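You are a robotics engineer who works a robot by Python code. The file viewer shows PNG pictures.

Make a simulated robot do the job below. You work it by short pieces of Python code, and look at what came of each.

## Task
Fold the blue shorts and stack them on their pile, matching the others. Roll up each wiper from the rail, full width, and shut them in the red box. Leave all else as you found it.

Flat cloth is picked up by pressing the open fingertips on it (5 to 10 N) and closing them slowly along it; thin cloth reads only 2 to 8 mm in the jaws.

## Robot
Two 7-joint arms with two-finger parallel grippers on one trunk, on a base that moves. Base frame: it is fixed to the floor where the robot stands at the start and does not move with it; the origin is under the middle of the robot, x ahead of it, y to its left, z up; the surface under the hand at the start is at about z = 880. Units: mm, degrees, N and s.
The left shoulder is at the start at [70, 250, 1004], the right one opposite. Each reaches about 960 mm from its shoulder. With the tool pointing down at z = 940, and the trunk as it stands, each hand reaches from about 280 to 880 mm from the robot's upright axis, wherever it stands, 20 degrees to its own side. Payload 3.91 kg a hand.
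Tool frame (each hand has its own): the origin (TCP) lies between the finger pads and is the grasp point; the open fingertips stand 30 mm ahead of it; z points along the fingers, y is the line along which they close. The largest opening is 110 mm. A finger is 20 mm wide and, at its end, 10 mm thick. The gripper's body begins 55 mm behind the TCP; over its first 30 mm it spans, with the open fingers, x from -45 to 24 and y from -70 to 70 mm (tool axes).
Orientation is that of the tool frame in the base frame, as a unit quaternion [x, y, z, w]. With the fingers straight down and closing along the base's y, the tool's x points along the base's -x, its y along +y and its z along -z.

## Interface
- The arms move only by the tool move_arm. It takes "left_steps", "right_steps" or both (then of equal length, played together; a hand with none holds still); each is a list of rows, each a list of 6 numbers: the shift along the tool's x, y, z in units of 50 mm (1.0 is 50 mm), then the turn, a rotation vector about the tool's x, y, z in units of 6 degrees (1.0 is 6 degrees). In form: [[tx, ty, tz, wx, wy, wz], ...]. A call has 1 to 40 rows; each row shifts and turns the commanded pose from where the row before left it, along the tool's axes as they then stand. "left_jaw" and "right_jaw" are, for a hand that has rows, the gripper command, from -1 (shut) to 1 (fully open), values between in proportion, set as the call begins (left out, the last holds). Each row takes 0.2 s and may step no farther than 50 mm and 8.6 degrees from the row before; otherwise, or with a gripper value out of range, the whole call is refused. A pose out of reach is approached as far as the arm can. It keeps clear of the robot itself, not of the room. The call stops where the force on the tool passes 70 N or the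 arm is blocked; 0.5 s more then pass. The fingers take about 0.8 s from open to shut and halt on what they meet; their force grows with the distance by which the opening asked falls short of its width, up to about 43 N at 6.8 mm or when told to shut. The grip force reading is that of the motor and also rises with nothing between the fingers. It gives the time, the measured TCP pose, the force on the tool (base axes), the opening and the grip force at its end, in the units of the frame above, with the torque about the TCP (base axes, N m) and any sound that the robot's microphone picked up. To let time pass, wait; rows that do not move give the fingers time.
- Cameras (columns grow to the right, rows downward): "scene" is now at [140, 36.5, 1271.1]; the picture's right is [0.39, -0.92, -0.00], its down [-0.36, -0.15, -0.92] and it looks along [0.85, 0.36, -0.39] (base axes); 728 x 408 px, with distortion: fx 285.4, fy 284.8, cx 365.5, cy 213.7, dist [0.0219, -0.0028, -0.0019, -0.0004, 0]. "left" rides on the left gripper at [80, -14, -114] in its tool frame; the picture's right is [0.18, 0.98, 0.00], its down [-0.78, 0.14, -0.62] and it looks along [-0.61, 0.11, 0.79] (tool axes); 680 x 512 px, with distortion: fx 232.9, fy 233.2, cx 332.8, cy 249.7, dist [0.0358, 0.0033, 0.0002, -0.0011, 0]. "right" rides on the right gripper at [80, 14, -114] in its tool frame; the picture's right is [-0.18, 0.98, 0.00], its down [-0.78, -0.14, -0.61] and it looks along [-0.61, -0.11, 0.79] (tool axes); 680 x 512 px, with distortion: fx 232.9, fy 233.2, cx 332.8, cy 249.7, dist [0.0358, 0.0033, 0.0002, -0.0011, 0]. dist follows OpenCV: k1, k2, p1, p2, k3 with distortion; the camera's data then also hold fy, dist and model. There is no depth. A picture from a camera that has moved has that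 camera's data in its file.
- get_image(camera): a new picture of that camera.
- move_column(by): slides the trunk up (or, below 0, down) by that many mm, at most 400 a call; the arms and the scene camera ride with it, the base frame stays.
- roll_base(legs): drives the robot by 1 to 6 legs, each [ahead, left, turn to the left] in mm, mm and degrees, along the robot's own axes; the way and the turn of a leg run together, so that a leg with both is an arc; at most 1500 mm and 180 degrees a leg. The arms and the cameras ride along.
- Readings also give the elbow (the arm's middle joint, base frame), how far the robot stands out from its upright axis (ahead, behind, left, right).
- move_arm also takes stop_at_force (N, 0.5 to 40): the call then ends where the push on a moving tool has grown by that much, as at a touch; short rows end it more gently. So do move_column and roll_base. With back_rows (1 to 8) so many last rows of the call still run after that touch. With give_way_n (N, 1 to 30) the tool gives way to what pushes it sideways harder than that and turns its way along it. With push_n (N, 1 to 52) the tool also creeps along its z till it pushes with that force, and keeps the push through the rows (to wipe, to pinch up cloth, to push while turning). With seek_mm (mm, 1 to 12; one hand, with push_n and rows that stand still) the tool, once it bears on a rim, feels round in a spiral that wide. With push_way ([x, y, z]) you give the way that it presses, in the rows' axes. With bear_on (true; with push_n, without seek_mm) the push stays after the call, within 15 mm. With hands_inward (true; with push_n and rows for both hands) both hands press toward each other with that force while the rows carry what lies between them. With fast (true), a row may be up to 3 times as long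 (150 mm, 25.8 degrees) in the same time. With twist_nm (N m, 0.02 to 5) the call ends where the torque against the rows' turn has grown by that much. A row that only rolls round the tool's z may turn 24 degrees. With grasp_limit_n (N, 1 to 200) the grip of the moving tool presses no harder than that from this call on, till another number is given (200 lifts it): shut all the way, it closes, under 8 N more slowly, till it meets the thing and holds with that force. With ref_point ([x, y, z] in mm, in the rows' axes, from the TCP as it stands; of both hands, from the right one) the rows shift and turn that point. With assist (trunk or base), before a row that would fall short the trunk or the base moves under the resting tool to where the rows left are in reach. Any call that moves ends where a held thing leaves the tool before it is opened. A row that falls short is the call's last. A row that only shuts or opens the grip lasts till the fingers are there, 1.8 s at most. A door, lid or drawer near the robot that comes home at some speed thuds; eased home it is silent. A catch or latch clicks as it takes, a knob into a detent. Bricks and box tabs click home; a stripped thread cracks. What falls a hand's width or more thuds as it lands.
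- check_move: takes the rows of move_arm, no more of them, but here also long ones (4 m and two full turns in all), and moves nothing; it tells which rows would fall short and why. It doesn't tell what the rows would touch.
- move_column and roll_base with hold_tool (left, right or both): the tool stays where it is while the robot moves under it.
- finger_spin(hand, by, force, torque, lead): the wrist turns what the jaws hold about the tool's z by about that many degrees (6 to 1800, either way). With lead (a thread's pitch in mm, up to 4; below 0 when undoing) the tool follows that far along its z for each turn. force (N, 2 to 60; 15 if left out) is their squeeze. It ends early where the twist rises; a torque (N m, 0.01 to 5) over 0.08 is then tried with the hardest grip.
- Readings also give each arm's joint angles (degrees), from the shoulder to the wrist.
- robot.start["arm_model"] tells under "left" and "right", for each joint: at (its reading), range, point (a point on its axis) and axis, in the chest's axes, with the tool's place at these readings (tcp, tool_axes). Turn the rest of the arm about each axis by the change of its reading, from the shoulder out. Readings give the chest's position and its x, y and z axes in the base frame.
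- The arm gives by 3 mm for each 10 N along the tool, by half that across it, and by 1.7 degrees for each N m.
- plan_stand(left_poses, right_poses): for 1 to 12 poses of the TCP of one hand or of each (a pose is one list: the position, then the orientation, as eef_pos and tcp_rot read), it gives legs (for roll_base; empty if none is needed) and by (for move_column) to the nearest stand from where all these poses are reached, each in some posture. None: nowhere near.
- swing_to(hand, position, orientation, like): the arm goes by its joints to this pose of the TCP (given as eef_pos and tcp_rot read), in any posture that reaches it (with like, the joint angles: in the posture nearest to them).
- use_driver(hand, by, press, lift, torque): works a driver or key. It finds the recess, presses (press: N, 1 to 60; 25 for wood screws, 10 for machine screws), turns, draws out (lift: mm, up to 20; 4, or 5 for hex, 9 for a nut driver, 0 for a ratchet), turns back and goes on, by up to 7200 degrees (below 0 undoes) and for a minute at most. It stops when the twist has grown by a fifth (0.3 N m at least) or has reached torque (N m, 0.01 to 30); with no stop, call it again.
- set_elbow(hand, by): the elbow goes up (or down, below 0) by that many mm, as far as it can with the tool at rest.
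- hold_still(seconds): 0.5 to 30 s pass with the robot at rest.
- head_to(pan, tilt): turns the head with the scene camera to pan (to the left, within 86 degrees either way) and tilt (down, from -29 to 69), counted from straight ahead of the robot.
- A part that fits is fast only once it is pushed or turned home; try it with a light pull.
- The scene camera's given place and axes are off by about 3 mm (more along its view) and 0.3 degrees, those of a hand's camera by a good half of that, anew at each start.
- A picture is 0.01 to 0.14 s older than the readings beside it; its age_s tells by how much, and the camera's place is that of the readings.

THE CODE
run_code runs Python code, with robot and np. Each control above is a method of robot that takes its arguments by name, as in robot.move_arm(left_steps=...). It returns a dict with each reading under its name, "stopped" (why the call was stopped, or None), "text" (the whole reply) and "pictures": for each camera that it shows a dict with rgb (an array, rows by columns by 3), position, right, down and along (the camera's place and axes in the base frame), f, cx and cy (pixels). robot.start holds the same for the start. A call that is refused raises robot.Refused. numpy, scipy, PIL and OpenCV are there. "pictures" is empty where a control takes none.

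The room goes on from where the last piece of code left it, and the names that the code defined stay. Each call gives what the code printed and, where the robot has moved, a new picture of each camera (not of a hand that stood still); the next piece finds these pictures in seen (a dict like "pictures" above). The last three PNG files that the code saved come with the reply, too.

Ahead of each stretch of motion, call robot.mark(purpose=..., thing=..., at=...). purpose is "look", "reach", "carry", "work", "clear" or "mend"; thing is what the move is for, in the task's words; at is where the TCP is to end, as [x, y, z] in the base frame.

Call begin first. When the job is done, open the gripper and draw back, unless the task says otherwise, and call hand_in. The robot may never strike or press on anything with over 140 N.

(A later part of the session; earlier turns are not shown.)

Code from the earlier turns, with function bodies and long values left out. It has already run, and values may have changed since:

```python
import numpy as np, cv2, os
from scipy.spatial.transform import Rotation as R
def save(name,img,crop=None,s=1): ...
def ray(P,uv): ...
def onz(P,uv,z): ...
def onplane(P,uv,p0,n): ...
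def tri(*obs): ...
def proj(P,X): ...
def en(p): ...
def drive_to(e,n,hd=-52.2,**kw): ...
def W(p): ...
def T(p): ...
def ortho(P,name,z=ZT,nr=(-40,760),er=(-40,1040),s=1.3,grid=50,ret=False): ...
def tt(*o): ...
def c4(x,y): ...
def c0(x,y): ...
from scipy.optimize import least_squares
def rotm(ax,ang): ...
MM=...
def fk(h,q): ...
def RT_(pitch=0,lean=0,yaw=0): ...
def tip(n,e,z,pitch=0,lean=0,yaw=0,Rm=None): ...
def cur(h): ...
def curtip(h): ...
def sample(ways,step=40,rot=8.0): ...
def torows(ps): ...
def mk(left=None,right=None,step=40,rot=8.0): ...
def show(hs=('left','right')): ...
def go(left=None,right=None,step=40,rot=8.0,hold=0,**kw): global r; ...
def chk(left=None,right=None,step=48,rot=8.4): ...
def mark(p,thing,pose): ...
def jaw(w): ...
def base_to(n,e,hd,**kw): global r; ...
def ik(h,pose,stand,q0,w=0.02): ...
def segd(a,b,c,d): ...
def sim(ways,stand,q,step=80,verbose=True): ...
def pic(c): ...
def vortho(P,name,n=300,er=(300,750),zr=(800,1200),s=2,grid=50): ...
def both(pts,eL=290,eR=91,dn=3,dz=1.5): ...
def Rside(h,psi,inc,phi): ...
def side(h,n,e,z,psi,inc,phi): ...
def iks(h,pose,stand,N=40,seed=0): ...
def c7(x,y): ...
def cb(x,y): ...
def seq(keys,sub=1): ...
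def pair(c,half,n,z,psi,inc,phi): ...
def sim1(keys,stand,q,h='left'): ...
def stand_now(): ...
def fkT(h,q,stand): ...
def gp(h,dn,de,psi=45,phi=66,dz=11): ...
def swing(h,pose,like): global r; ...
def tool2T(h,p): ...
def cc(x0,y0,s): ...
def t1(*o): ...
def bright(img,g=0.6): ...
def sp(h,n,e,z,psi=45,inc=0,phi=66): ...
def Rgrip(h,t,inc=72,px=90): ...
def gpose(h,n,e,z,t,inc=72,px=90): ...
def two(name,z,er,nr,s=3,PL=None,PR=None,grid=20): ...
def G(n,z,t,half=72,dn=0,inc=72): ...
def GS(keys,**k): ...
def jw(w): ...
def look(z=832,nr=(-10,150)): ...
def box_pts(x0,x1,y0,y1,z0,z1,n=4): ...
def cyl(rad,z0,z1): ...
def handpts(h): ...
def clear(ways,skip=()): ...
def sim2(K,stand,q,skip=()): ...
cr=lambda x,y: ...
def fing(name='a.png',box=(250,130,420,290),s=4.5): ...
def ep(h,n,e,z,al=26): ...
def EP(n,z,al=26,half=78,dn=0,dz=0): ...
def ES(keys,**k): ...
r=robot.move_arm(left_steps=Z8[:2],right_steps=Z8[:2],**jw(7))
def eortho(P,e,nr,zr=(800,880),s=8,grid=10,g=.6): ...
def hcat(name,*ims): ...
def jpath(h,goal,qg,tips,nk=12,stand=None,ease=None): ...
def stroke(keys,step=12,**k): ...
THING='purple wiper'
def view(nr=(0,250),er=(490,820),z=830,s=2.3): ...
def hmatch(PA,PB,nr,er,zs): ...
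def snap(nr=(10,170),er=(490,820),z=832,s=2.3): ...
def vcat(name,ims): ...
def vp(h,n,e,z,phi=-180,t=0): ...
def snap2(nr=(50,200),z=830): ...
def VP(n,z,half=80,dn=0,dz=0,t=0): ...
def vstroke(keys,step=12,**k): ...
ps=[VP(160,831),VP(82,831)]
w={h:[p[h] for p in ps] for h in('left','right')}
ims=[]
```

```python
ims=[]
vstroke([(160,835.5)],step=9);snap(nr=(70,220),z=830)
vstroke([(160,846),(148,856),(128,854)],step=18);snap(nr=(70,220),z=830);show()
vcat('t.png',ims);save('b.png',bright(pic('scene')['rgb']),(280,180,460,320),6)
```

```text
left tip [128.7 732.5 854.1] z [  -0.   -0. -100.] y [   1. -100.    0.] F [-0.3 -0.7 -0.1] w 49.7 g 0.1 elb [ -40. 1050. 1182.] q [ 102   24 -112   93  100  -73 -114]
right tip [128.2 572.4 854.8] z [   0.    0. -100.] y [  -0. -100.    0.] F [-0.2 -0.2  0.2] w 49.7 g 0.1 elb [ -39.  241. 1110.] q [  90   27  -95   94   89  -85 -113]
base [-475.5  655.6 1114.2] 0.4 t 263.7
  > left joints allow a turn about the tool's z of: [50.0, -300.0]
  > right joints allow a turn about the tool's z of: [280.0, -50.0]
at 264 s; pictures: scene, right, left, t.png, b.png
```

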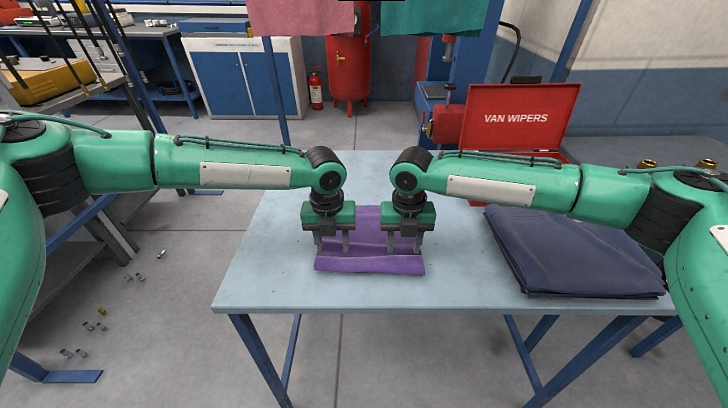

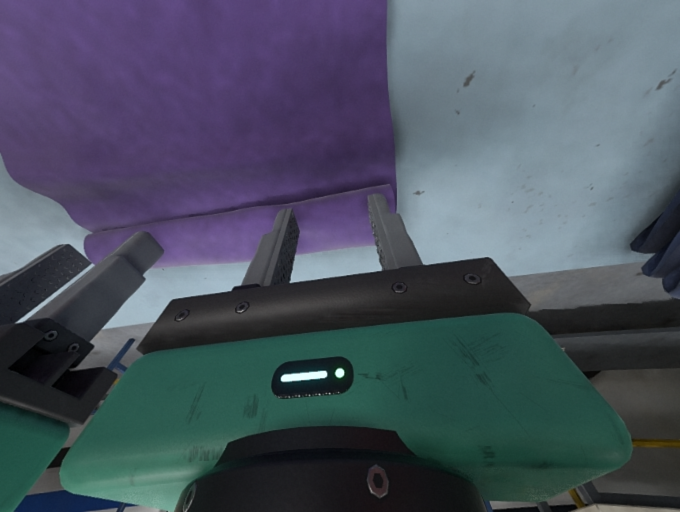

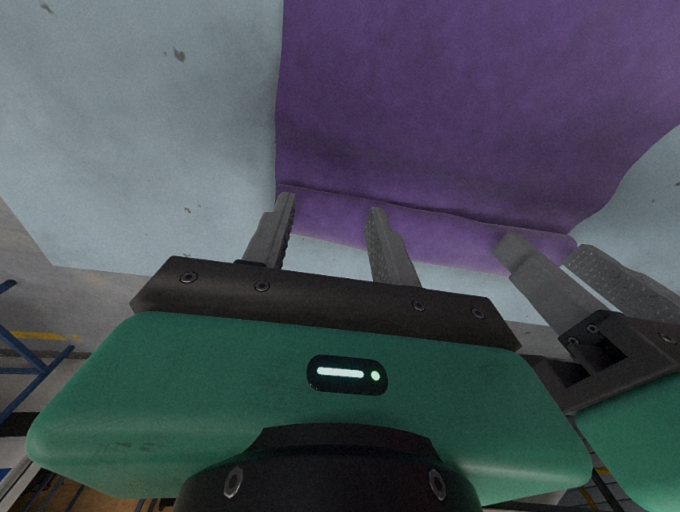

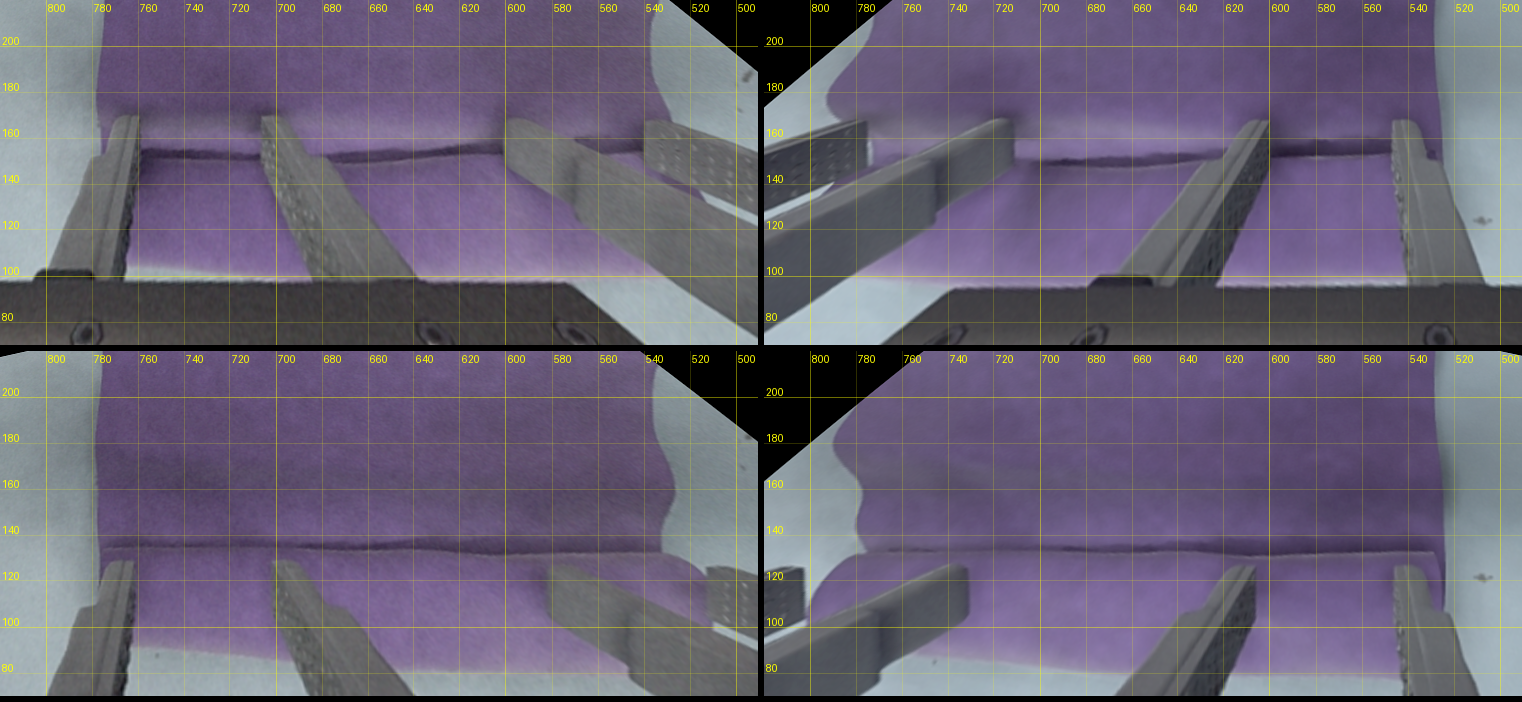

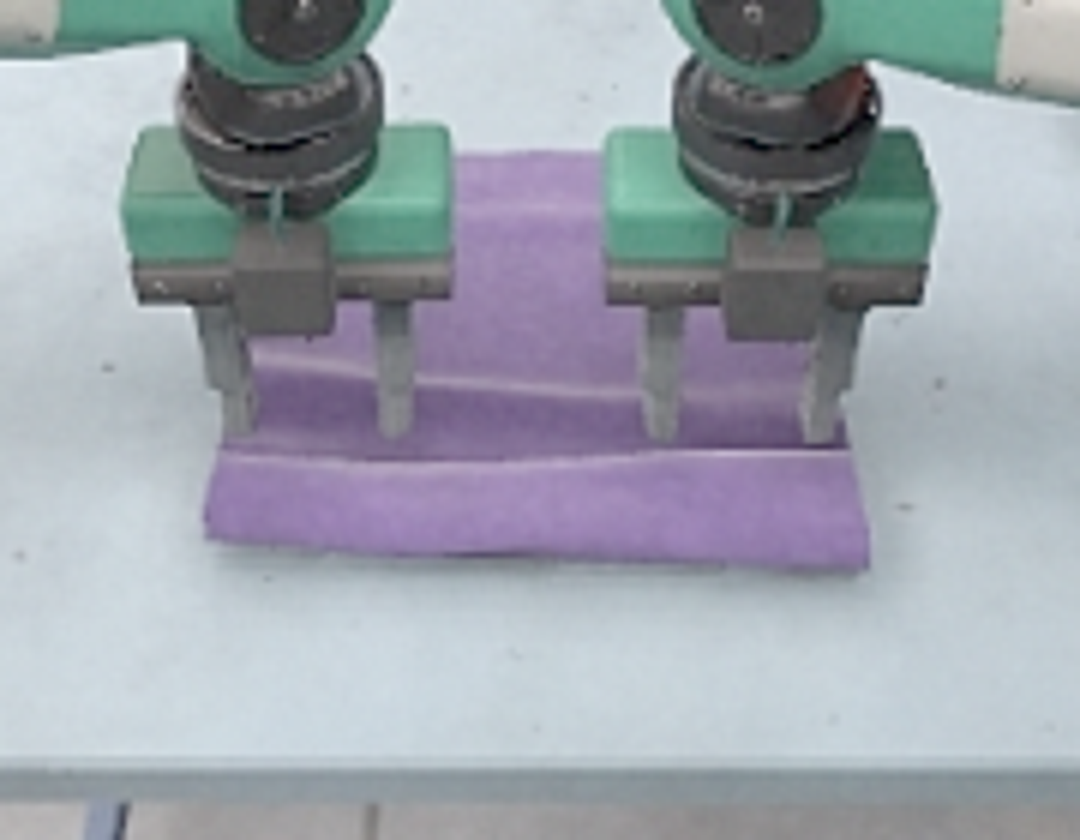

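```python
def scan(h,pose,stand,q0,j3s):
    out=[]
    rg=MM[h]['rng'].copy();rg[6]=(-500,500)
    n,e,hd,zc=stand;Rc=R.from_euler('z',hd,degrees=True).as_matrix();cc_=np.array([n,e,zc]);p=Rc.T@(pose[0]-cc_);Rm=Rc.T@pose[1]
    q=np.array(q0,float)
    for j3 in j3s:
        def f(x):
            t,Rr,_=fk(h,x);return np.r_[t-p,200*R.from_matrix(Rm.T@Rr).as_rotvec(),3*(x[2]-j3),.01*(x-q)]
        s=least_squares(f,np.clip(q,rg[:,0]+.1,rg[:,1]-.1),bounds=(rg[:,0],rg[:,1]));q=s.x
        out.append((j3,round(float(np.linalg.norm(s.fun[:6]))),q.round().astype(int).tolist(),(fk(h,q)[2]@Rc.T+cc_)[3].round().astype(int).tolist()))
    return out
for bn,zc in((-475,1114),(-390,1114),(-390,1200),(-320,1114),(-320,1200)):
    St=(bn,652,0,zc);print('stand',St)
    for nm,pose,qq in(('start',sp('left',105,762,833,0,30,-90),[80,40,-100,100,-40,45,-70]),('end -420',sp('left',80,762,850,0,30,-420),[110,55,-140,120,20,25,200]),('end -420 psi12',sp('left',80,762,850,12,30,-420),[110,55,-140,120,20,25,200])):
        for o in scan('left',pose,St,qq,(-100,-120) if nm=='start' else (-125,-135,-145)): print('   ',nm,o)
```

```text
stand (-475, 652, 0, 1114)
    start (-100, 0, [78, 51, -100, 96, -35, 40, -82], [-146, 1199, 1059])
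    start (-120, 0, [92, 47, -120, 96, -15, 36, -97], [-125, 1184, 1118])
    end -420 (-125, 0, [98, 49, -125, 102, -12, 33, 231], [-135, 1193, 1142])
    end -420 (-135, 0, [104, 45, -135, 102, 3, 33, 220], [-123, 1176, 1175])
    end -420 (-145, 0, [110, 40, -145, 102, 19, 34, 207], [-110, 1151, 1209])
    end -420 psi12 (-125, 0, [98, 52, -125, 110, -15, 18, 239], [-153, 1209, 1139])
    end -420 psi12 (-135, 0, [105, 49, -135, 110, 8, 18, 219], [-140, 1193, 1172])
    end -420 psi12 (-145, 0, [111, 43, -145, 110, 33, 21, 198], [-125, 1168, 1208])
stand (-390, 652, 0, 1114)
    start (-100, 0, [76, 59, -100, 112, -44, 33, -75], [-107, 1234, 1058])
    start (-120, 0, [92, 56, -120, 112, -25, 28, -91], [-84, 1222, 1113])
    end -420 (-125, 0, [97, 57, -125, 117, -23, 25, 239], [-95, 1230, 1133])
    end -420 (-135, 0, [105, 54, -135, 117, -8, 24, 225], [-81, 1216, 1165])
    end -420 (-145, 0, [112, 49, -145, 117, 12, 24, 207], [-65, 1195, 1200])
    end -420 psi12 (-125, 0, [96, 61, -125, 124, -38, 11, 257], [-113, 1242, 1127])
    end -420 psi12 (-135, 0, [104, 57, -135, 124, -6, 9, 228], [-98, 1230, 1157])
    end -420 psi12 (-145, 0, [111, 52, -145, 124, 35, 11, 189], [-81, 1210, 1193])
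stand (-390, 652, 0, 1200)
    start (-100, 0, [66, 55, -100, 105, -41, 31, -87], [-100, 1218, 1100])
    start (-120, 0, [81, 52, -120, 105, -17, 26, -106], [-67, 1205, 1152])
    end -420 (-125, 0, [86, 54, -125, 110, -14, 23, 222], [-74, 1213, 1173])
    end -420 (-135, 0, [93, 50, -135, 110, 4, 23, 207], [-55, 1198, 1203])
    end -420 (-145, 0, [100, 45, -145, 110, 25, 24, 189], [-32, 1174, 1235])
    end -420 psi12 (-125, 0, [85, 56, -125, 117, -6, 9, 218], [-91, 1226, 1168])
    end -420 psi12 (-135, 0, [92, 53, -135, 117, 32, 10, 182], [-70, 1211, 1196])
    end -420 psi12 (-145, 0, [99, 48, -145, 117, 59, 16, 159], [-46, 1189, 1228])
stand (-320, 652, 0, 1114)
    start (-100, 0, [73, 65, -100, 123, -53, 29, -69], [-76, 1255, 1057])
    start (-120, 0, [90, 62, -120, 123, -37, 23, -83], [-52, 1247, 1104])
    end -420 (-125, 0, [95, 64, -125, 129, -38, 20, 249], [-63, 1254, 1121])
    end -420 (-135, 0, [103, 61, -135, 129, -23, 18, 236], [-49, 1244, 1149])
    end -420 (-145, 0, [111, 56, -145, 129, 1, 16, 213], [-31, 1227, 1182])
    end -420 psi12 (-125, 0, [93, 67, -125, 135, -76, 9, 290], [-81, 1263, 1113])
    end -420 psi12 (-135, 0, [101, 64, -135, 135, -57, 4, 273], [-67, 1255, 1139])
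    end -420 psi12 (-145, 0, [109, 60, -145, 135, 50, 4, 168], [-48, 1240, 1170])
stand (-320, 652, 0, 1200)
    start (-100, 0, [62, 61, -100, 116, -49, 26, -82], [-67, 1241, 1100])
    start (-120, 0, [78, 58, -120, 116, -27, 20, -101], [-32, 1231, 1146])
    end -420 (-125, 0, [83, 60, -125, 121, -26, 17, 228], [-40, 1238, 1164])
    end -420 (-135, 0, [91, 56, -135, 121, -3, 15, 208], [-19, 1226, 1190])
    end -420 (-145, 0, [98, 51, -145, 121, 24, 17, 183], [6, 1205, 1221])
    end -420 psi12 (-125, 0, [80, 62, -125, 127, -26, 3, 232], [-57, 1247, 1156])
    end -420 psi12 (-135, 0, [88, 59, -135, 127, 63, 5, 144], [-35, 1236, 1181])
    end -420 psi12 (-145, 0, [96, 54, -145, 127, 81, 12, 130], [-8, 1218, 1210])
at 264 s; pictures: none, as the robot has not moved
```

```python
for bn,zc in((-475,1260),(-475,1330),(-400,1270),(-400,1340)):
    St=(bn,652,0,zc);print('stand',St)
    for nm,pose,qq in(('start',sp('left',105,762,833,0,28,-90),[80,40,-120,100,10,35,-120]),('mid -270',sp('left',130,762,900,0,15,-270),[100,50,-140,110,30,35,40]),('end -440',sp('left',90,762,845,0,27,-440),[100,50,-140,110,40,25,200])):
        for o in scan('left',pose,St,qq,(-110,-125,-135,-144)): print('   ',nm,o)
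print(r['chest position'], [k for k in r if 'column' in k or 'trunk' in k]); print(robot.start['text'][:1500])
```

```text
stand (-475, 652, 0, 1260)
    start (-110, 0, [70, 42, -110, 81, -14, 38, -111], [-121, 1157, 1150])
    start (-125, 0, [79, 39, -125, 81, 5, 38, -124], [-95, 1140, 1188])
    start (-135, 0, [84, 35, -135, 81, 18, 39, -134], [-78, 1122, 1213])
    start (-144, 0, [88, 31, -144, 81, 31, 41, -142], [-61, 1099, 1235])
    mid -270 (-110, 0, [72, 43, -110, 78, 2, 48, 58], [-117, 1158, 1163])
    mid -270 (-125, 0, [81, 39, -125, 78, 18, 50, 48], [-94, 1142, 1200])
    mid -270 (-135, 0, [86, 36, -135, 78, 29, 52, 42], [-78, 1124, 1225])
    mid -270 (-144, 0, [90, 32, -144, 78, 39, 55, 36], [-63, 1103, 1246])
    end -440 (-110, 0, [70, 45, -110, 85, -14, 37, 239], [-130, 1169, 1156])
    end -440 (-125, 0, [80, 41, -125, 85, 5, 36, 225], [-104, 1152, 1194])
    end -440 (-135, 0, [85, 38, -135, 86, 19, 38, 215], [-85, 1134, 1220])
    end -440 (-144, 0, [90, 33, -144, 86, 32, 40, 207], [-68, 1111, 1243])
stand (-475, 652, 0, 1330)
    start (-110, 0, [63, 37, -110, 71, -10, 41, -120], [-117, 1129, 1178])
    start (-125, 0, [71, 34, -125, 71, 9, 41, -132], [-90, 1112, 1211])
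    start (-135, 0, [76, 31, -135, 71, 22, 43, -140], [-72, 1094, 1231])
    start (-144, 0, [79, 27, -144, 71, 34, 45, -146], [-56, 1073, 1249])
    mid -270 (-110, 0, [66, 38, -110, 68, 5, 52, 52], [-111, 1130, 1191])
    mid -270 (-125, 0, [73, 34, -125, 68, 20, 54, 43], [-87, 1114, 1223])
    mid -270 (-135, 0, [78, 31, -135, 68, 31, 56, 37], [-70, 1097, 1243])
    mid -270 (-144, 0, [81, 28, -144, 68, 40, 59, 33], [-56, 1077, 1261])
    end -440 (-110, 0, [64, 40, -110, 76, -9, 39, 230], [-124, 1143, 1184])
    end -440 (-125, 0, [72, 36, -125, 76, 10, 39, 217], [-96, 1125, 1218])
    end -440 (-135, 0, [77, 33, -135, 76, 23, 41, 209], [-77, 1107, 1240])
    end -440 (-144, 0, [81, 29, -144, 76, 35, 44, 202], [-60, 1085, 1259])
stand (-400, 652, 0, 1270)
    start (-110, 0, [66, 49, -110, 94, -18, 30, -112], [-82, 1190, 1155])
    start (-125, 0, [76, 45, -125, 94, 3, 29, -129], [-51, 1174, 1192])
    start (-135, 0, [83, 42, -135, 94, 19, 31, -141], [-29, 1156, 1218])
    start (-144, 0, [87, 37, -144, 94, 33, 33, -151], [-9, 1134, 1241])
    mid -270 (-110, 0, [69, 50, -110, 92, 1, 41, 55], [-80, 1194, 1170])
    mid -270 (-125, 0, [79, 46, -125, 92, 17, 42, 43], [-52, 1179, 1207])
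    mid -270 (-135, 0, [85, 43, -135, 92, 28, 44, 35], [-32, 1162, 1233])
    mid -270 (-144, 0, [90, 38, -144, 92, 39, 48, 28], [-13, 1140, 1256])
    end -440 (-110, 0, [67, 51, -110, 98, -18, 29, 238], [-91, 1200, 1160])
    end -440 (-125, 0, [77, 47, -125, 98, 3, 28, 221], [-60, 1185, 1197])
    end -440 (-135, 0, [83, 44, -135, 98, 19, 30, 208], [-38, 1167, 1223])
    end -440 (-144, 0, [88, 39, -144, 98, 34, 32, 197], [-17, 1145, 1247])
stand (-400, 652, 0, 1340)
    start (-110, 0, [60, 44, -110, 84, -12, 33, -123], [-75, 1164, 1184])
    start (-125, 0, [69, 40, -125, 84, 10, 33, -138], [-43, 1147, 1217])
    start (-135, 0, [74, 37, -135, 84, 24, 34, -148], [-20, 1129, 1239])
    start (-144, 0, [79, 32, -144, 84, 38, 38, -157], [1, 1106, 1259])
    mid -270 (-110, 0, [63, 45, -110, 82, 4, 44, 47], [-71, 1169, 1199])
    mid -270 (-125, 0, [72, 41, -125, 82, 20, 46, 36], [-41, 1153, 1233])
    mid -270 (-135, 0, [77, 38, -135, 82, 31, 48, 29], [-20, 1135, 1255])
    mid -270 (-144, 0, [81, 34, -144, 82, 41, 52, 23], [-1, 1114, 1274])
    end -440 (-110, 0, [60, 46, -110, 88, -11, 32, 227], [-83, 1175, 1190])
    end -440 (-125, 0, [69, 42, -125, 88, 10, 32, 211], [-50, 1159, 1223])
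    end -440 (-135, 0, [75, 39, -135, 88, 25, 33, 200], [-27, 1140, 1246])
    end -440 (-144, 0, [80, 34, -144, 88, 38, 37, 191], [-5, 1118, 1265])
[850.5, 1227.0, 1114.2] ['trunk travel left (down, up)']
time_s: 0.0
left_eef_pos: [537.8, 326.4, 1179.0]
left_tcp_rot: [0.001, 1.0, 0.002, -0.004]
left_ft_force: [0.0, 0.0, 0.0]
left_wrist_torque: [0.0, 0.0, 0.0]
left_grip_width: 109.9
left_finger_force: 0.0
left_joint angles: [135.3, 47.1, -100.7, 84.6, 119.5, -115.5, 41.1]
left_elbow: [274.0, 530.0, 1205.0]
right_eef_pos: [542.4, -200.6, 1233.0]
right_tcp_rot: [-0.003, 1.0, -0.002, 0.001]
right_ft_force: [0.0, 0.0, 0.0]
right_wrist_torque: [0.0, 0.0, 0.0]
right_grip_width: 109.9
right_finger_force: 0.0
right_joint angles: [136.7, 31.6, -97.8, 76.1, -54.3, 115.1, -130.5]
right_elbow: [313.0, -443.0, 1256.9]
trunk travel left (down, up): [-439.0, 501.0]
robot x, y, heading: [5.6, 1.0, 0.1]
stands out: [600.0, 290.0, 610.0, 520.0]
chest position: [3.6, 0.6, 1003.5]
chest axes: [[1.0, 0.0, -0.0036], [0.0, 1.0, -0.0005], [0.0036, 0.0005, 1.0]]
head pan, tilt: [22.8, 22.9]
at 264 s; pictures: none, as the robot has not moved
```

```python
S=stand_now();c=653
for St in(S,(S[0],S[1],S[2],1200.)):
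  for psi,fe in((10,-395),(18,-410),(24,-425)):
    K=[(c,110,108,834,0,29,-85),(c,110,120,875,0,22,-130),(c,110,135,900,0,16,-210),(c,110,135,903,0,16,-290),(c,110,115,885,psi*.6,22,-355),(c,110,95,853,psi,30,fe)]
    print(St[3],psi,fe,end=' ');q={h:np.array([92,47,-122,96,-12,36,-100.]) for h in('left','right')}
    sim(seq(K),St,q,step=40)
clear(seq(K))
```

```text
1114.2 10 -395 err 2.3 clear 241 ('left', array([ 112,   40, -147,  107,   35,   25,  172]), array([-111., 1155., 1219.])) ('right', array([ 112,   42, -147,  107,   34,   24,  172]), array([-111.,  148., 1216.]))
1114.2 18 -410 err 1.2 clear 235 ('left', array([ 113,   41, -147,  111,   54,   17,  172]), array([-118., 1163., 1219.])) ('right', array([ 113,   43, -147,  112,   53,   17,  172]), array([-119.,  140., 1216.]))
1114.2 24 -425 err 0.0 clear 228 ('left', array([ 112,   44, -145,  114,   77,   12,  166]), array([-125., 1173., 1210.])) ('right', array([ 111,   46, -144,  115,   76,   11,  166]), array([-126.,  129., 1206.]))
1200.0 10 -395 err 0.0 clear 241 ('left', array([ 101,   37, -147,  100,   44,   27,  158]), array([ -83., 1136., 1249.])) ('right', array([ 101,   38, -147,  101,   43,   27,  158]), array([ -83.,  167., 1248.]))
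1200.0 18 -410 err 0.0 clear 235 ('left', array([ 101,   38, -147,  105,   65,   22,  156]), array([ -89., 1144., 1249.])) ('right', array([ 101,   40, -147,  105,   64,   21,  156]), array([ -89.,  160., 1247.]))
1200.0 24 -425 err 0.0 clear 228 ('left', array([ 100,   40, -145,  108,   85,   18,  153]), array([ -95., 1154., 1242.])) ('right', array([ 100,   42, -145,  108,   85,   18,  152]), array([ -95.,  150., 1240.]))
{'table': (12, 'right', 30, 62), 'pile': (11, 'right', 0, 62), 'hands': 305}
at 264 s; pictures: none, as the robot has not moved
```

```python
q0={h:np.array(r[h+'_joint angles']) for h in('left','right')}
gL=sp('left',113,768,862,0,30,-90);gR=sp('right',108,539,862,0,30,-90)
wl,QL=jpath('left',gL,[92,47,-122,96,-12,36,-100],[(135,750,885),(125,765,885)])
wr,QR=jpath('right',gR,[92,47,-122,96,-12,36,-100],[(135,555,885),(125,540,885)])
for a,b in zip(QL,QR): print(a,b)
w=dict(left=[cur('left')]+wl,right=[cur('right')]+wr);clear(w);sim(w,S,q0,step=40);chk(left=wl,right=wr)
```

```text
[ 103   28 -113  101   91  -63 -112] [  92   33  -97  103   81  -75 -112]
[ 105   33 -114  108   81  -54 -111] [  93   38 -100  110   72  -65 -110]
[ 105   38 -116  113   72  -45 -109] [  94   43 -103  115   64  -55 -109]
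[ 104   43 -118  116   63  -36 -108] [  95   47 -106  118   55  -45 -107]
[ 103   46 -120  117   53  -27 -107] [  94   50 -110  119   47  -34 -106]
[ 102   49 -121  117   44  -18 -105] [  94   53 -113  119   38  -24 -105]
[ 100   52 -123  116   34   -9 -104] [  94   55 -116  118   30  -14 -103]
[  99   53 -124  114   25    1 -102] [  95   56 -118  116   21   -4 -102]
[  98   53 -124  110   16   10 -101] [  95   56 -120  113   13    6 -101]
[  98   52 -124  106    6   19  -99] [  96   54 -122  108    4   16  -99]
[  97   50 -124  102   -3   28  -98] [  97   52 -123  104   -4   26  -98]
[  97   47 -122   97  -12   37  -97] [  98   49 -123   99  -13   36  -96]
{'table': (44, 'right', 20, 23), 'pile': (26, 'right', 19, 23), 'hands': 16}
err 0.0 clear 11 ('left', array([ 111,   37, -146,   97,   21,   38, -123]), array([ -97., 1136., 1220.])) ('right', array([ 112,   38, -147,   99,   21,   38, -123]), array([ -98.,  167., 1221.]))
every row is in reach
at 264 s; pictures: scene
```

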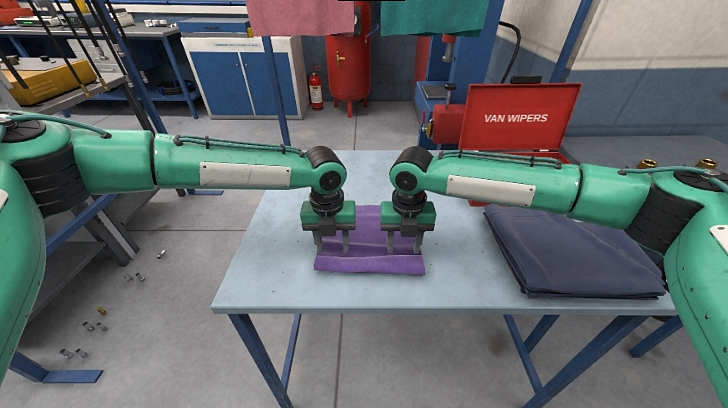

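```python
mark('reach',THING,gL)
go(left=wl,right=wr,left_jaw=jaw(56),right_jaw=jaw(62));show()
PL=pic('left');PR=pic('right')
hcat('t.png',ortho(PL,None,z=832,er=(680,820),nr=(50,200),s=5,grid=10,ret=True),ortho(PR,None,z=832,er=(490,630),nr=(50,200),s=5,grid=10,ret=True))
```

```text
left tip [113.2 768.5 862.4] z [ -1. -86. -50.] y [-100.    0.    1.] F [-0.1  0.2 -0.1] w 55.6 g 0.1 elb [-106. 1153. 1205.] q [ 109   40 -141   98   12   37 -116]
right tip [108.5 539.8 861.6] z [ -1.  87. -50.] y [100.   1.  -0.] F [-0.1 -0.1  0. ] w 61.8 g 0.1 elb [-101.  167. 1222.] q [ 112   38 -147   99   21   38 -123]
base [-475.5  655.6 1115.2] 0.4 t 267.6
  > left joints allow a turn about the tool's z of: [100.0, -290.0]
  > right joints allow a turn about the tool's z of: [290.0, -100.0]
at 268 s; pictures: scene, right, left, t.png
```

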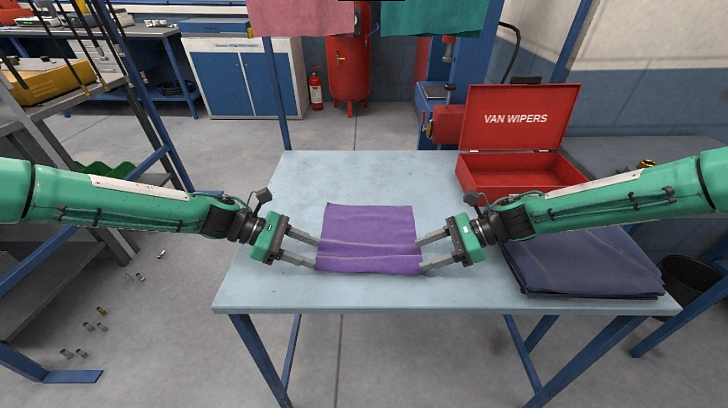

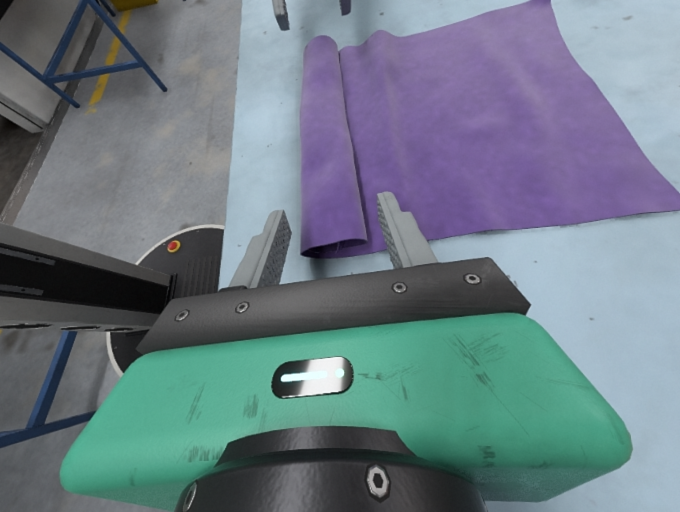

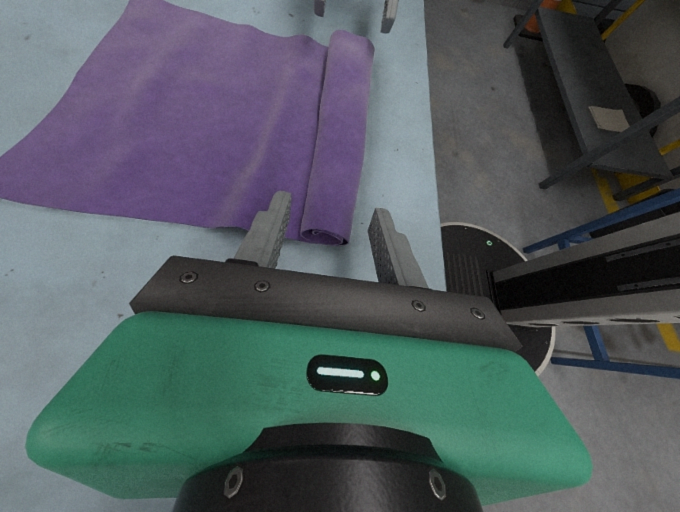

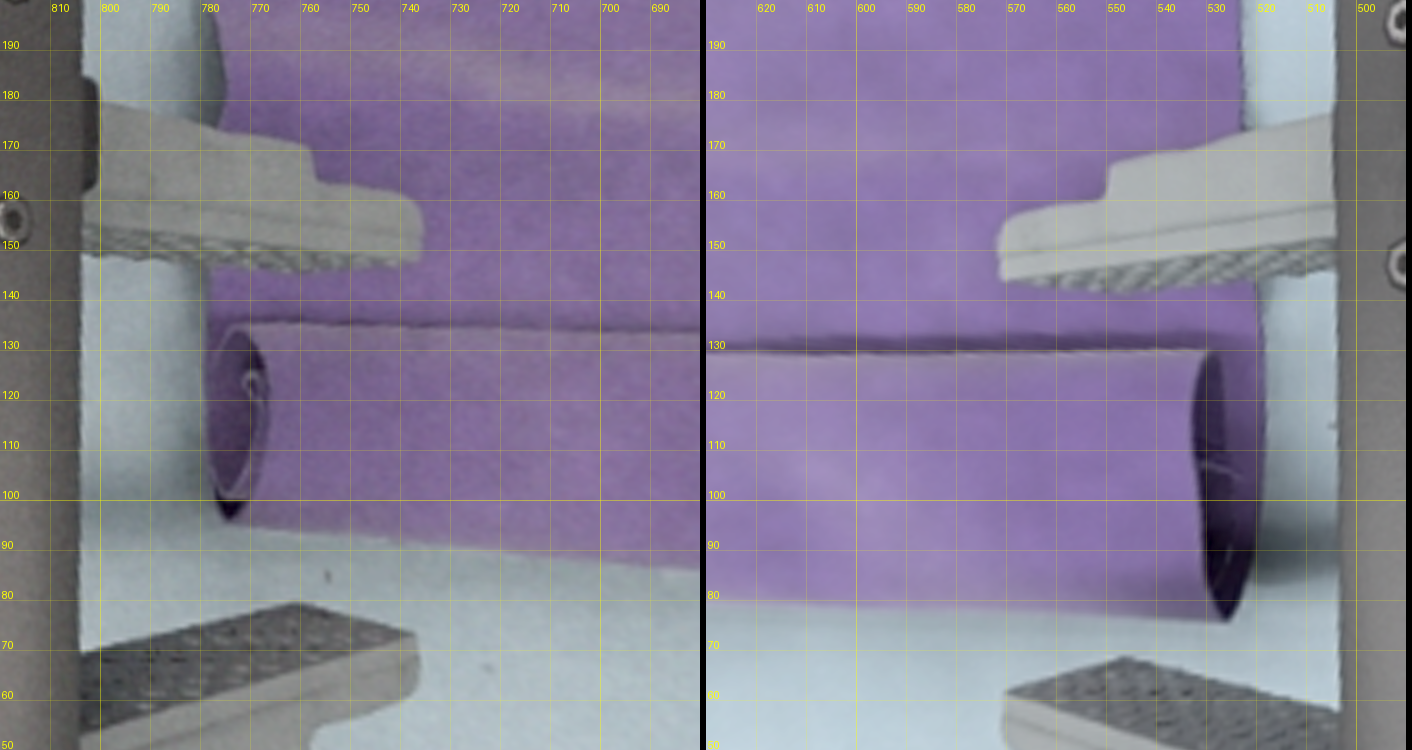

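```python
c=650.5
def SP(n,z,psi,inc,phi,half=101.5,dn=0): return dict(left=sp('left',n+dn,c+half,z,psi,inc,phi),right=sp('right',n-dn,c-half,z,psi,inc,phi))
def SS(keys):
    K=np.array(keys,float);out=[K[0]]
    for a,b in zip(K[:-1],K[1:]):
        m=max(1,int(np.ceil(abs(b[4]-a[4])/40)));out+=[a+(b-a)*(i+1)/m for i in range(m)]
    ps=[SP(*k) for k in out];return {h:[p[h] for p in ps] for h in('left','right')}
g=SP(109.5,834,0,30,-90,dn=5.5);clear({h:[cur(h),g[h]] for h in g})
mark('reach',THING,g['left'])
go(left=[g['left']],right=[g['right']],step=10);print(r['left_ft_force'],r['right_ft_force'])
g=SP(99,834.5,0,30,-90,dn=7);go(left=[g['left']],right=[g['right']],step=6,**jw(28))
g=SP(92,835,0,30,-90,dn=7);go(left=[g['left']],right=[g['right']],step=4,hold=2,left_jaw=-1,right_jaw=-1);show()
fing(box=(200,0,460,290),s=3);save('b.png',bright(pic('scene')['rgb']),(280,180,460,320),6)
```

```text
{'table': (17, 'left', 3, 4), 'pile': (19, 'right', 3, 4), 'hands': 326}
[0.3, -0.1, 0.0] [-0.2, 0.2, -0.1]
left tip [ 98.8 751.8 835.6] z [  0. -86. -50.] y [-100.   -0.    0.] F [0.4 0.2 3. ] w 5.7 g 42.6 elb [-111. 1172. 1154.] q [ 100   44 -130   99   -1   32 -107]
right tip [ 86.  550.  837.7] z [  0.  87. -49.] y [100.  -0.   0.] F [0.5 0.9 6.3] w 5.1 g 42.2 elb [-113.  136. 1171.] q [ 104   44 -136  102    6   32 -114]
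base [-475.4  655.7 1115.1] 0.4 t 270.6
  > left_mean force: [0.3, -0.55, 2.7]
  > right_mean force: [1.17, -0.27, 6.12]
  > left joints allow a turn about the tool's z of: [100.0, -300.0]
  > right joints allow a turn about the tool's z of: [300.0, -100.0]
at 271 s; pictures: scene, right, left, a.png, b.png
```

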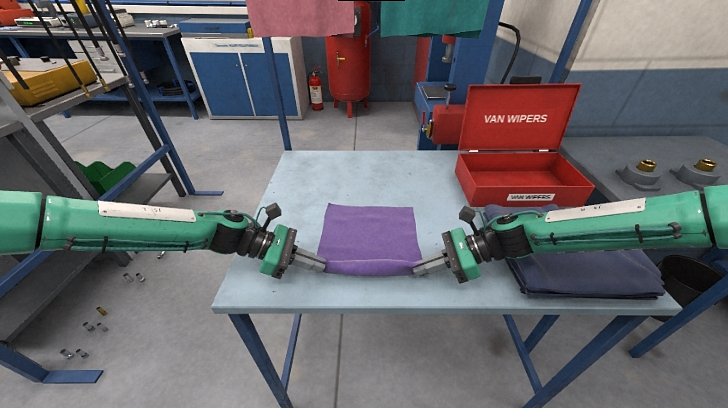

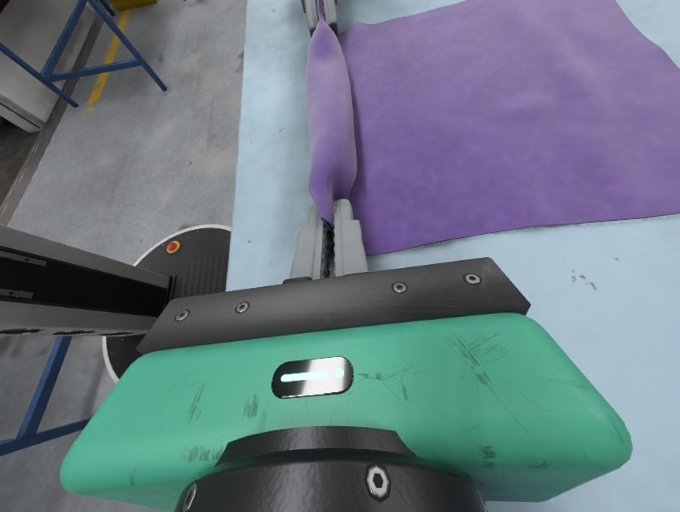

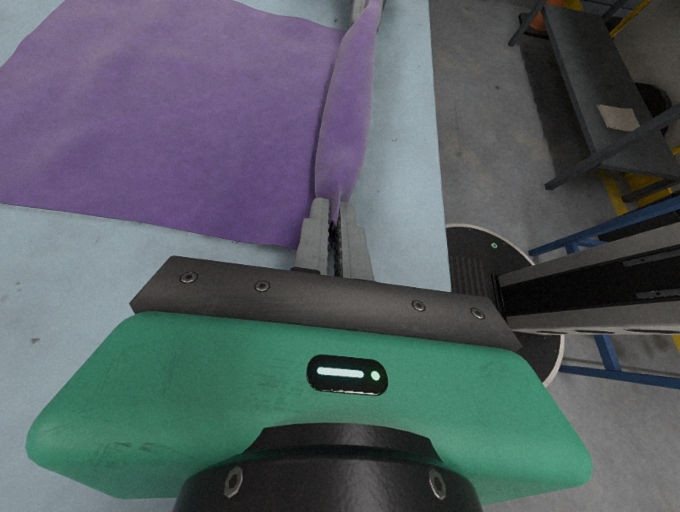

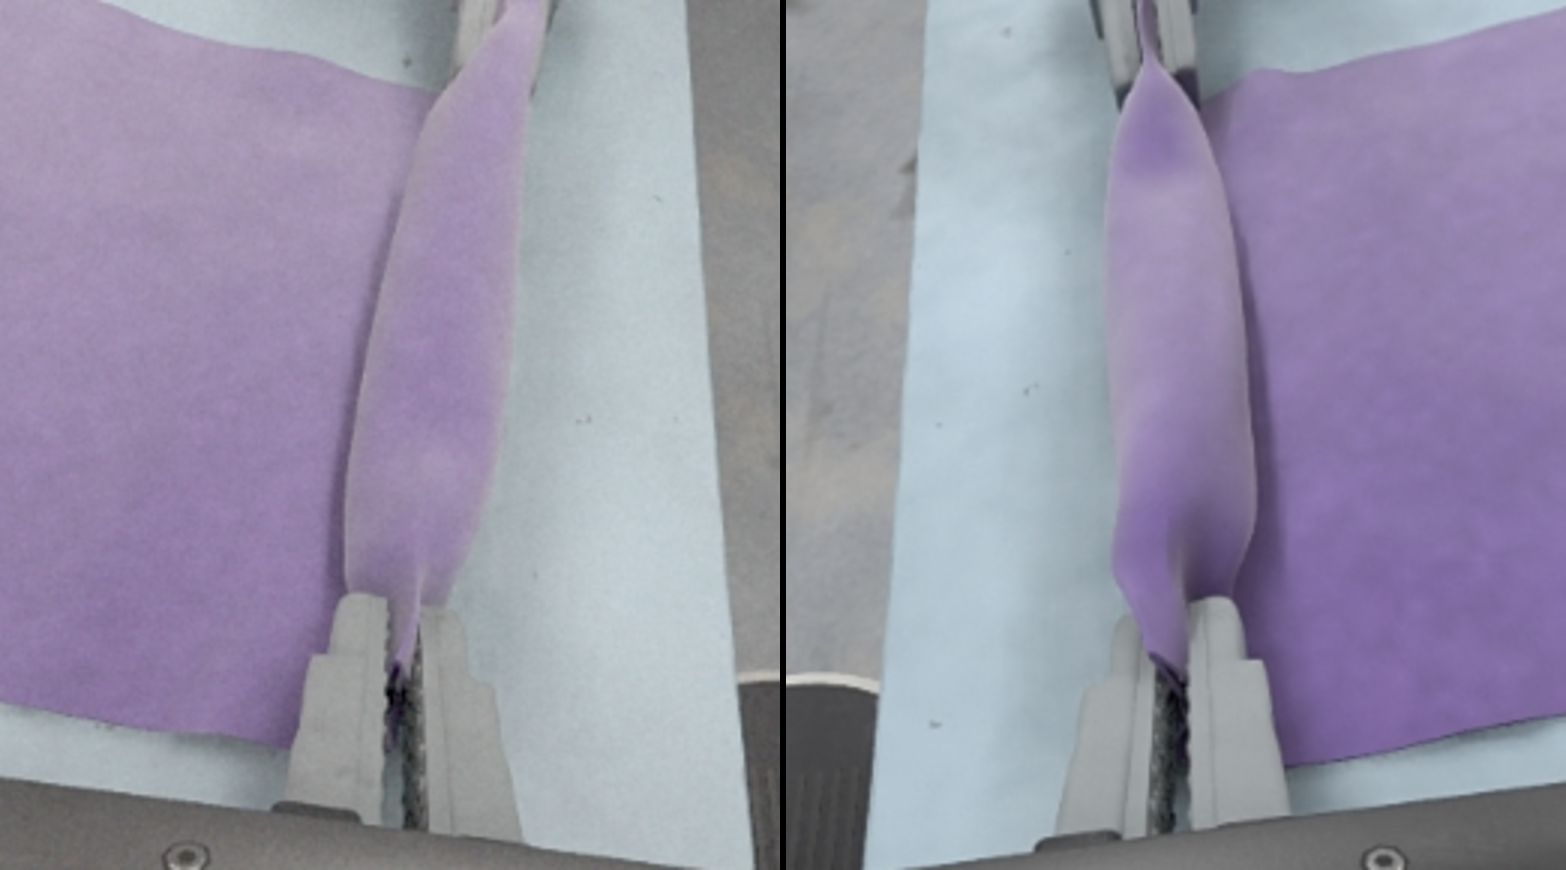

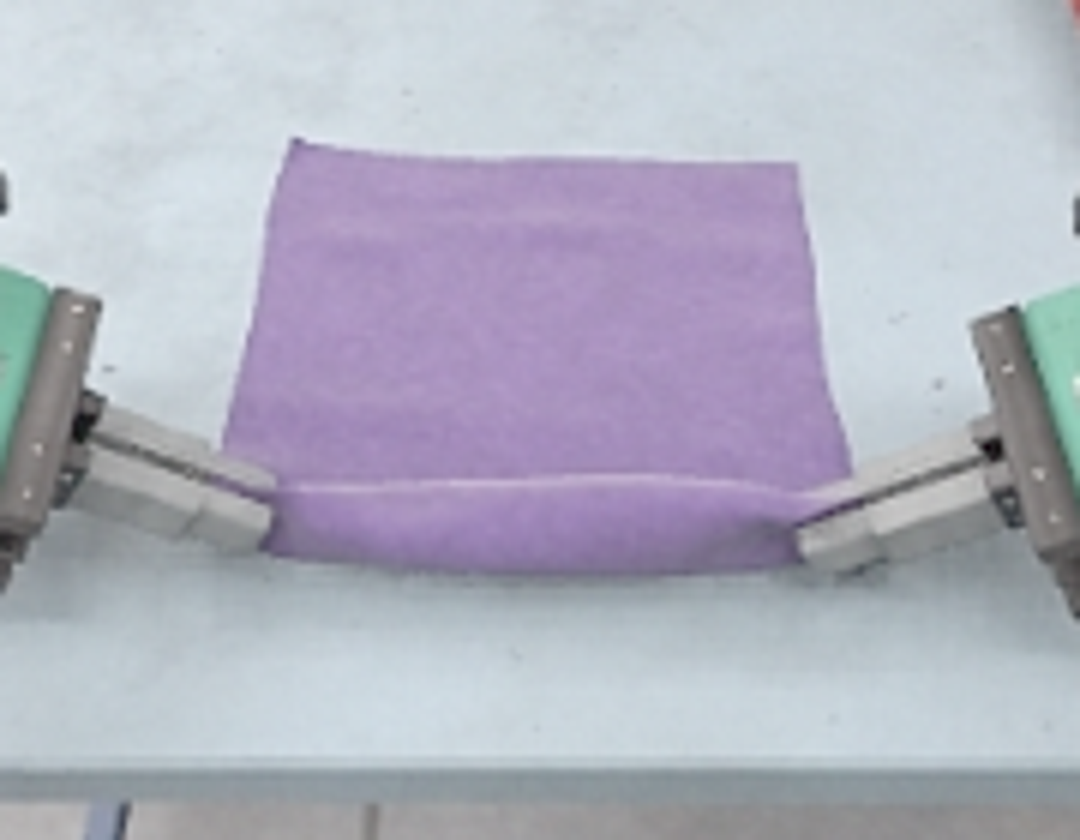

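```python
KW=[(92,836,0,30,-90,101.5,7),(105,868,0,24,-125,101,7),(125,900,0,14,-195,100,5),(135,918,0,9,-265,99,3),(135,912,4,12,-320,99,1),(120,885,14,22,-380,99,0),(105,853,24,30,-425,99.5,0)]
w=SS(KW);clear(w);q0={h:np.array(r[h+'_joint angles']) for h in('left','right')};sim(w,stand_now(),q0,step=40)
w=SS(KW[:4]);w={h:v[1:] for h,v in w.items()};mark('work',THING,w['left'][-1])
go(**w,step=20,rot=8.3);show()
fing(box=(180,0,480,290),s=2.6);save('b.png',bright(pic('scene')['rgb']),(280,180,460,320),6)
```

```text
{'table': (9, 'right', 29, 61), 'pile': (20, 'right', 1, 61), 'hands': 280}
err 0.0 clear 207 ('left', array([ 110,   42, -142,  113,   78,   11,  166]), array([-116., 1164., 1206.])) ('right', array([ 110,   44, -143,  113,   74,   11,  169]), array([-120.,  136., 1202.]))
left tip [137.8 748.9 917.7] z [ -1. -99. -15.] y [100.  -2.   9.] F [ 0.1 -3.5  0.7] w 4.9 g 42.7 elb [-109. 1172. 1142.] q [  98   44 -126   91   22   48   51]
right tip [131.5 552.4 914.8] z [ -0.  99. -16.] y [-100.   -2.   -8.] F [-0.3  2.6 -0.1] w 4.3 g 42.9 elb [-115.  129. 1143.] q [  98   46 -127   93   21   48   51]
base [-475.5  655.6 1113.2] 0.4 t 275.6
  > left joints allow a turn about the tool's z of: [280.0, -130.0]
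  > right joints allow a turn about the tool's z of: [130.0, -280.0]
at 276 s; pictures: scene, right, left, a.png, b.png
```

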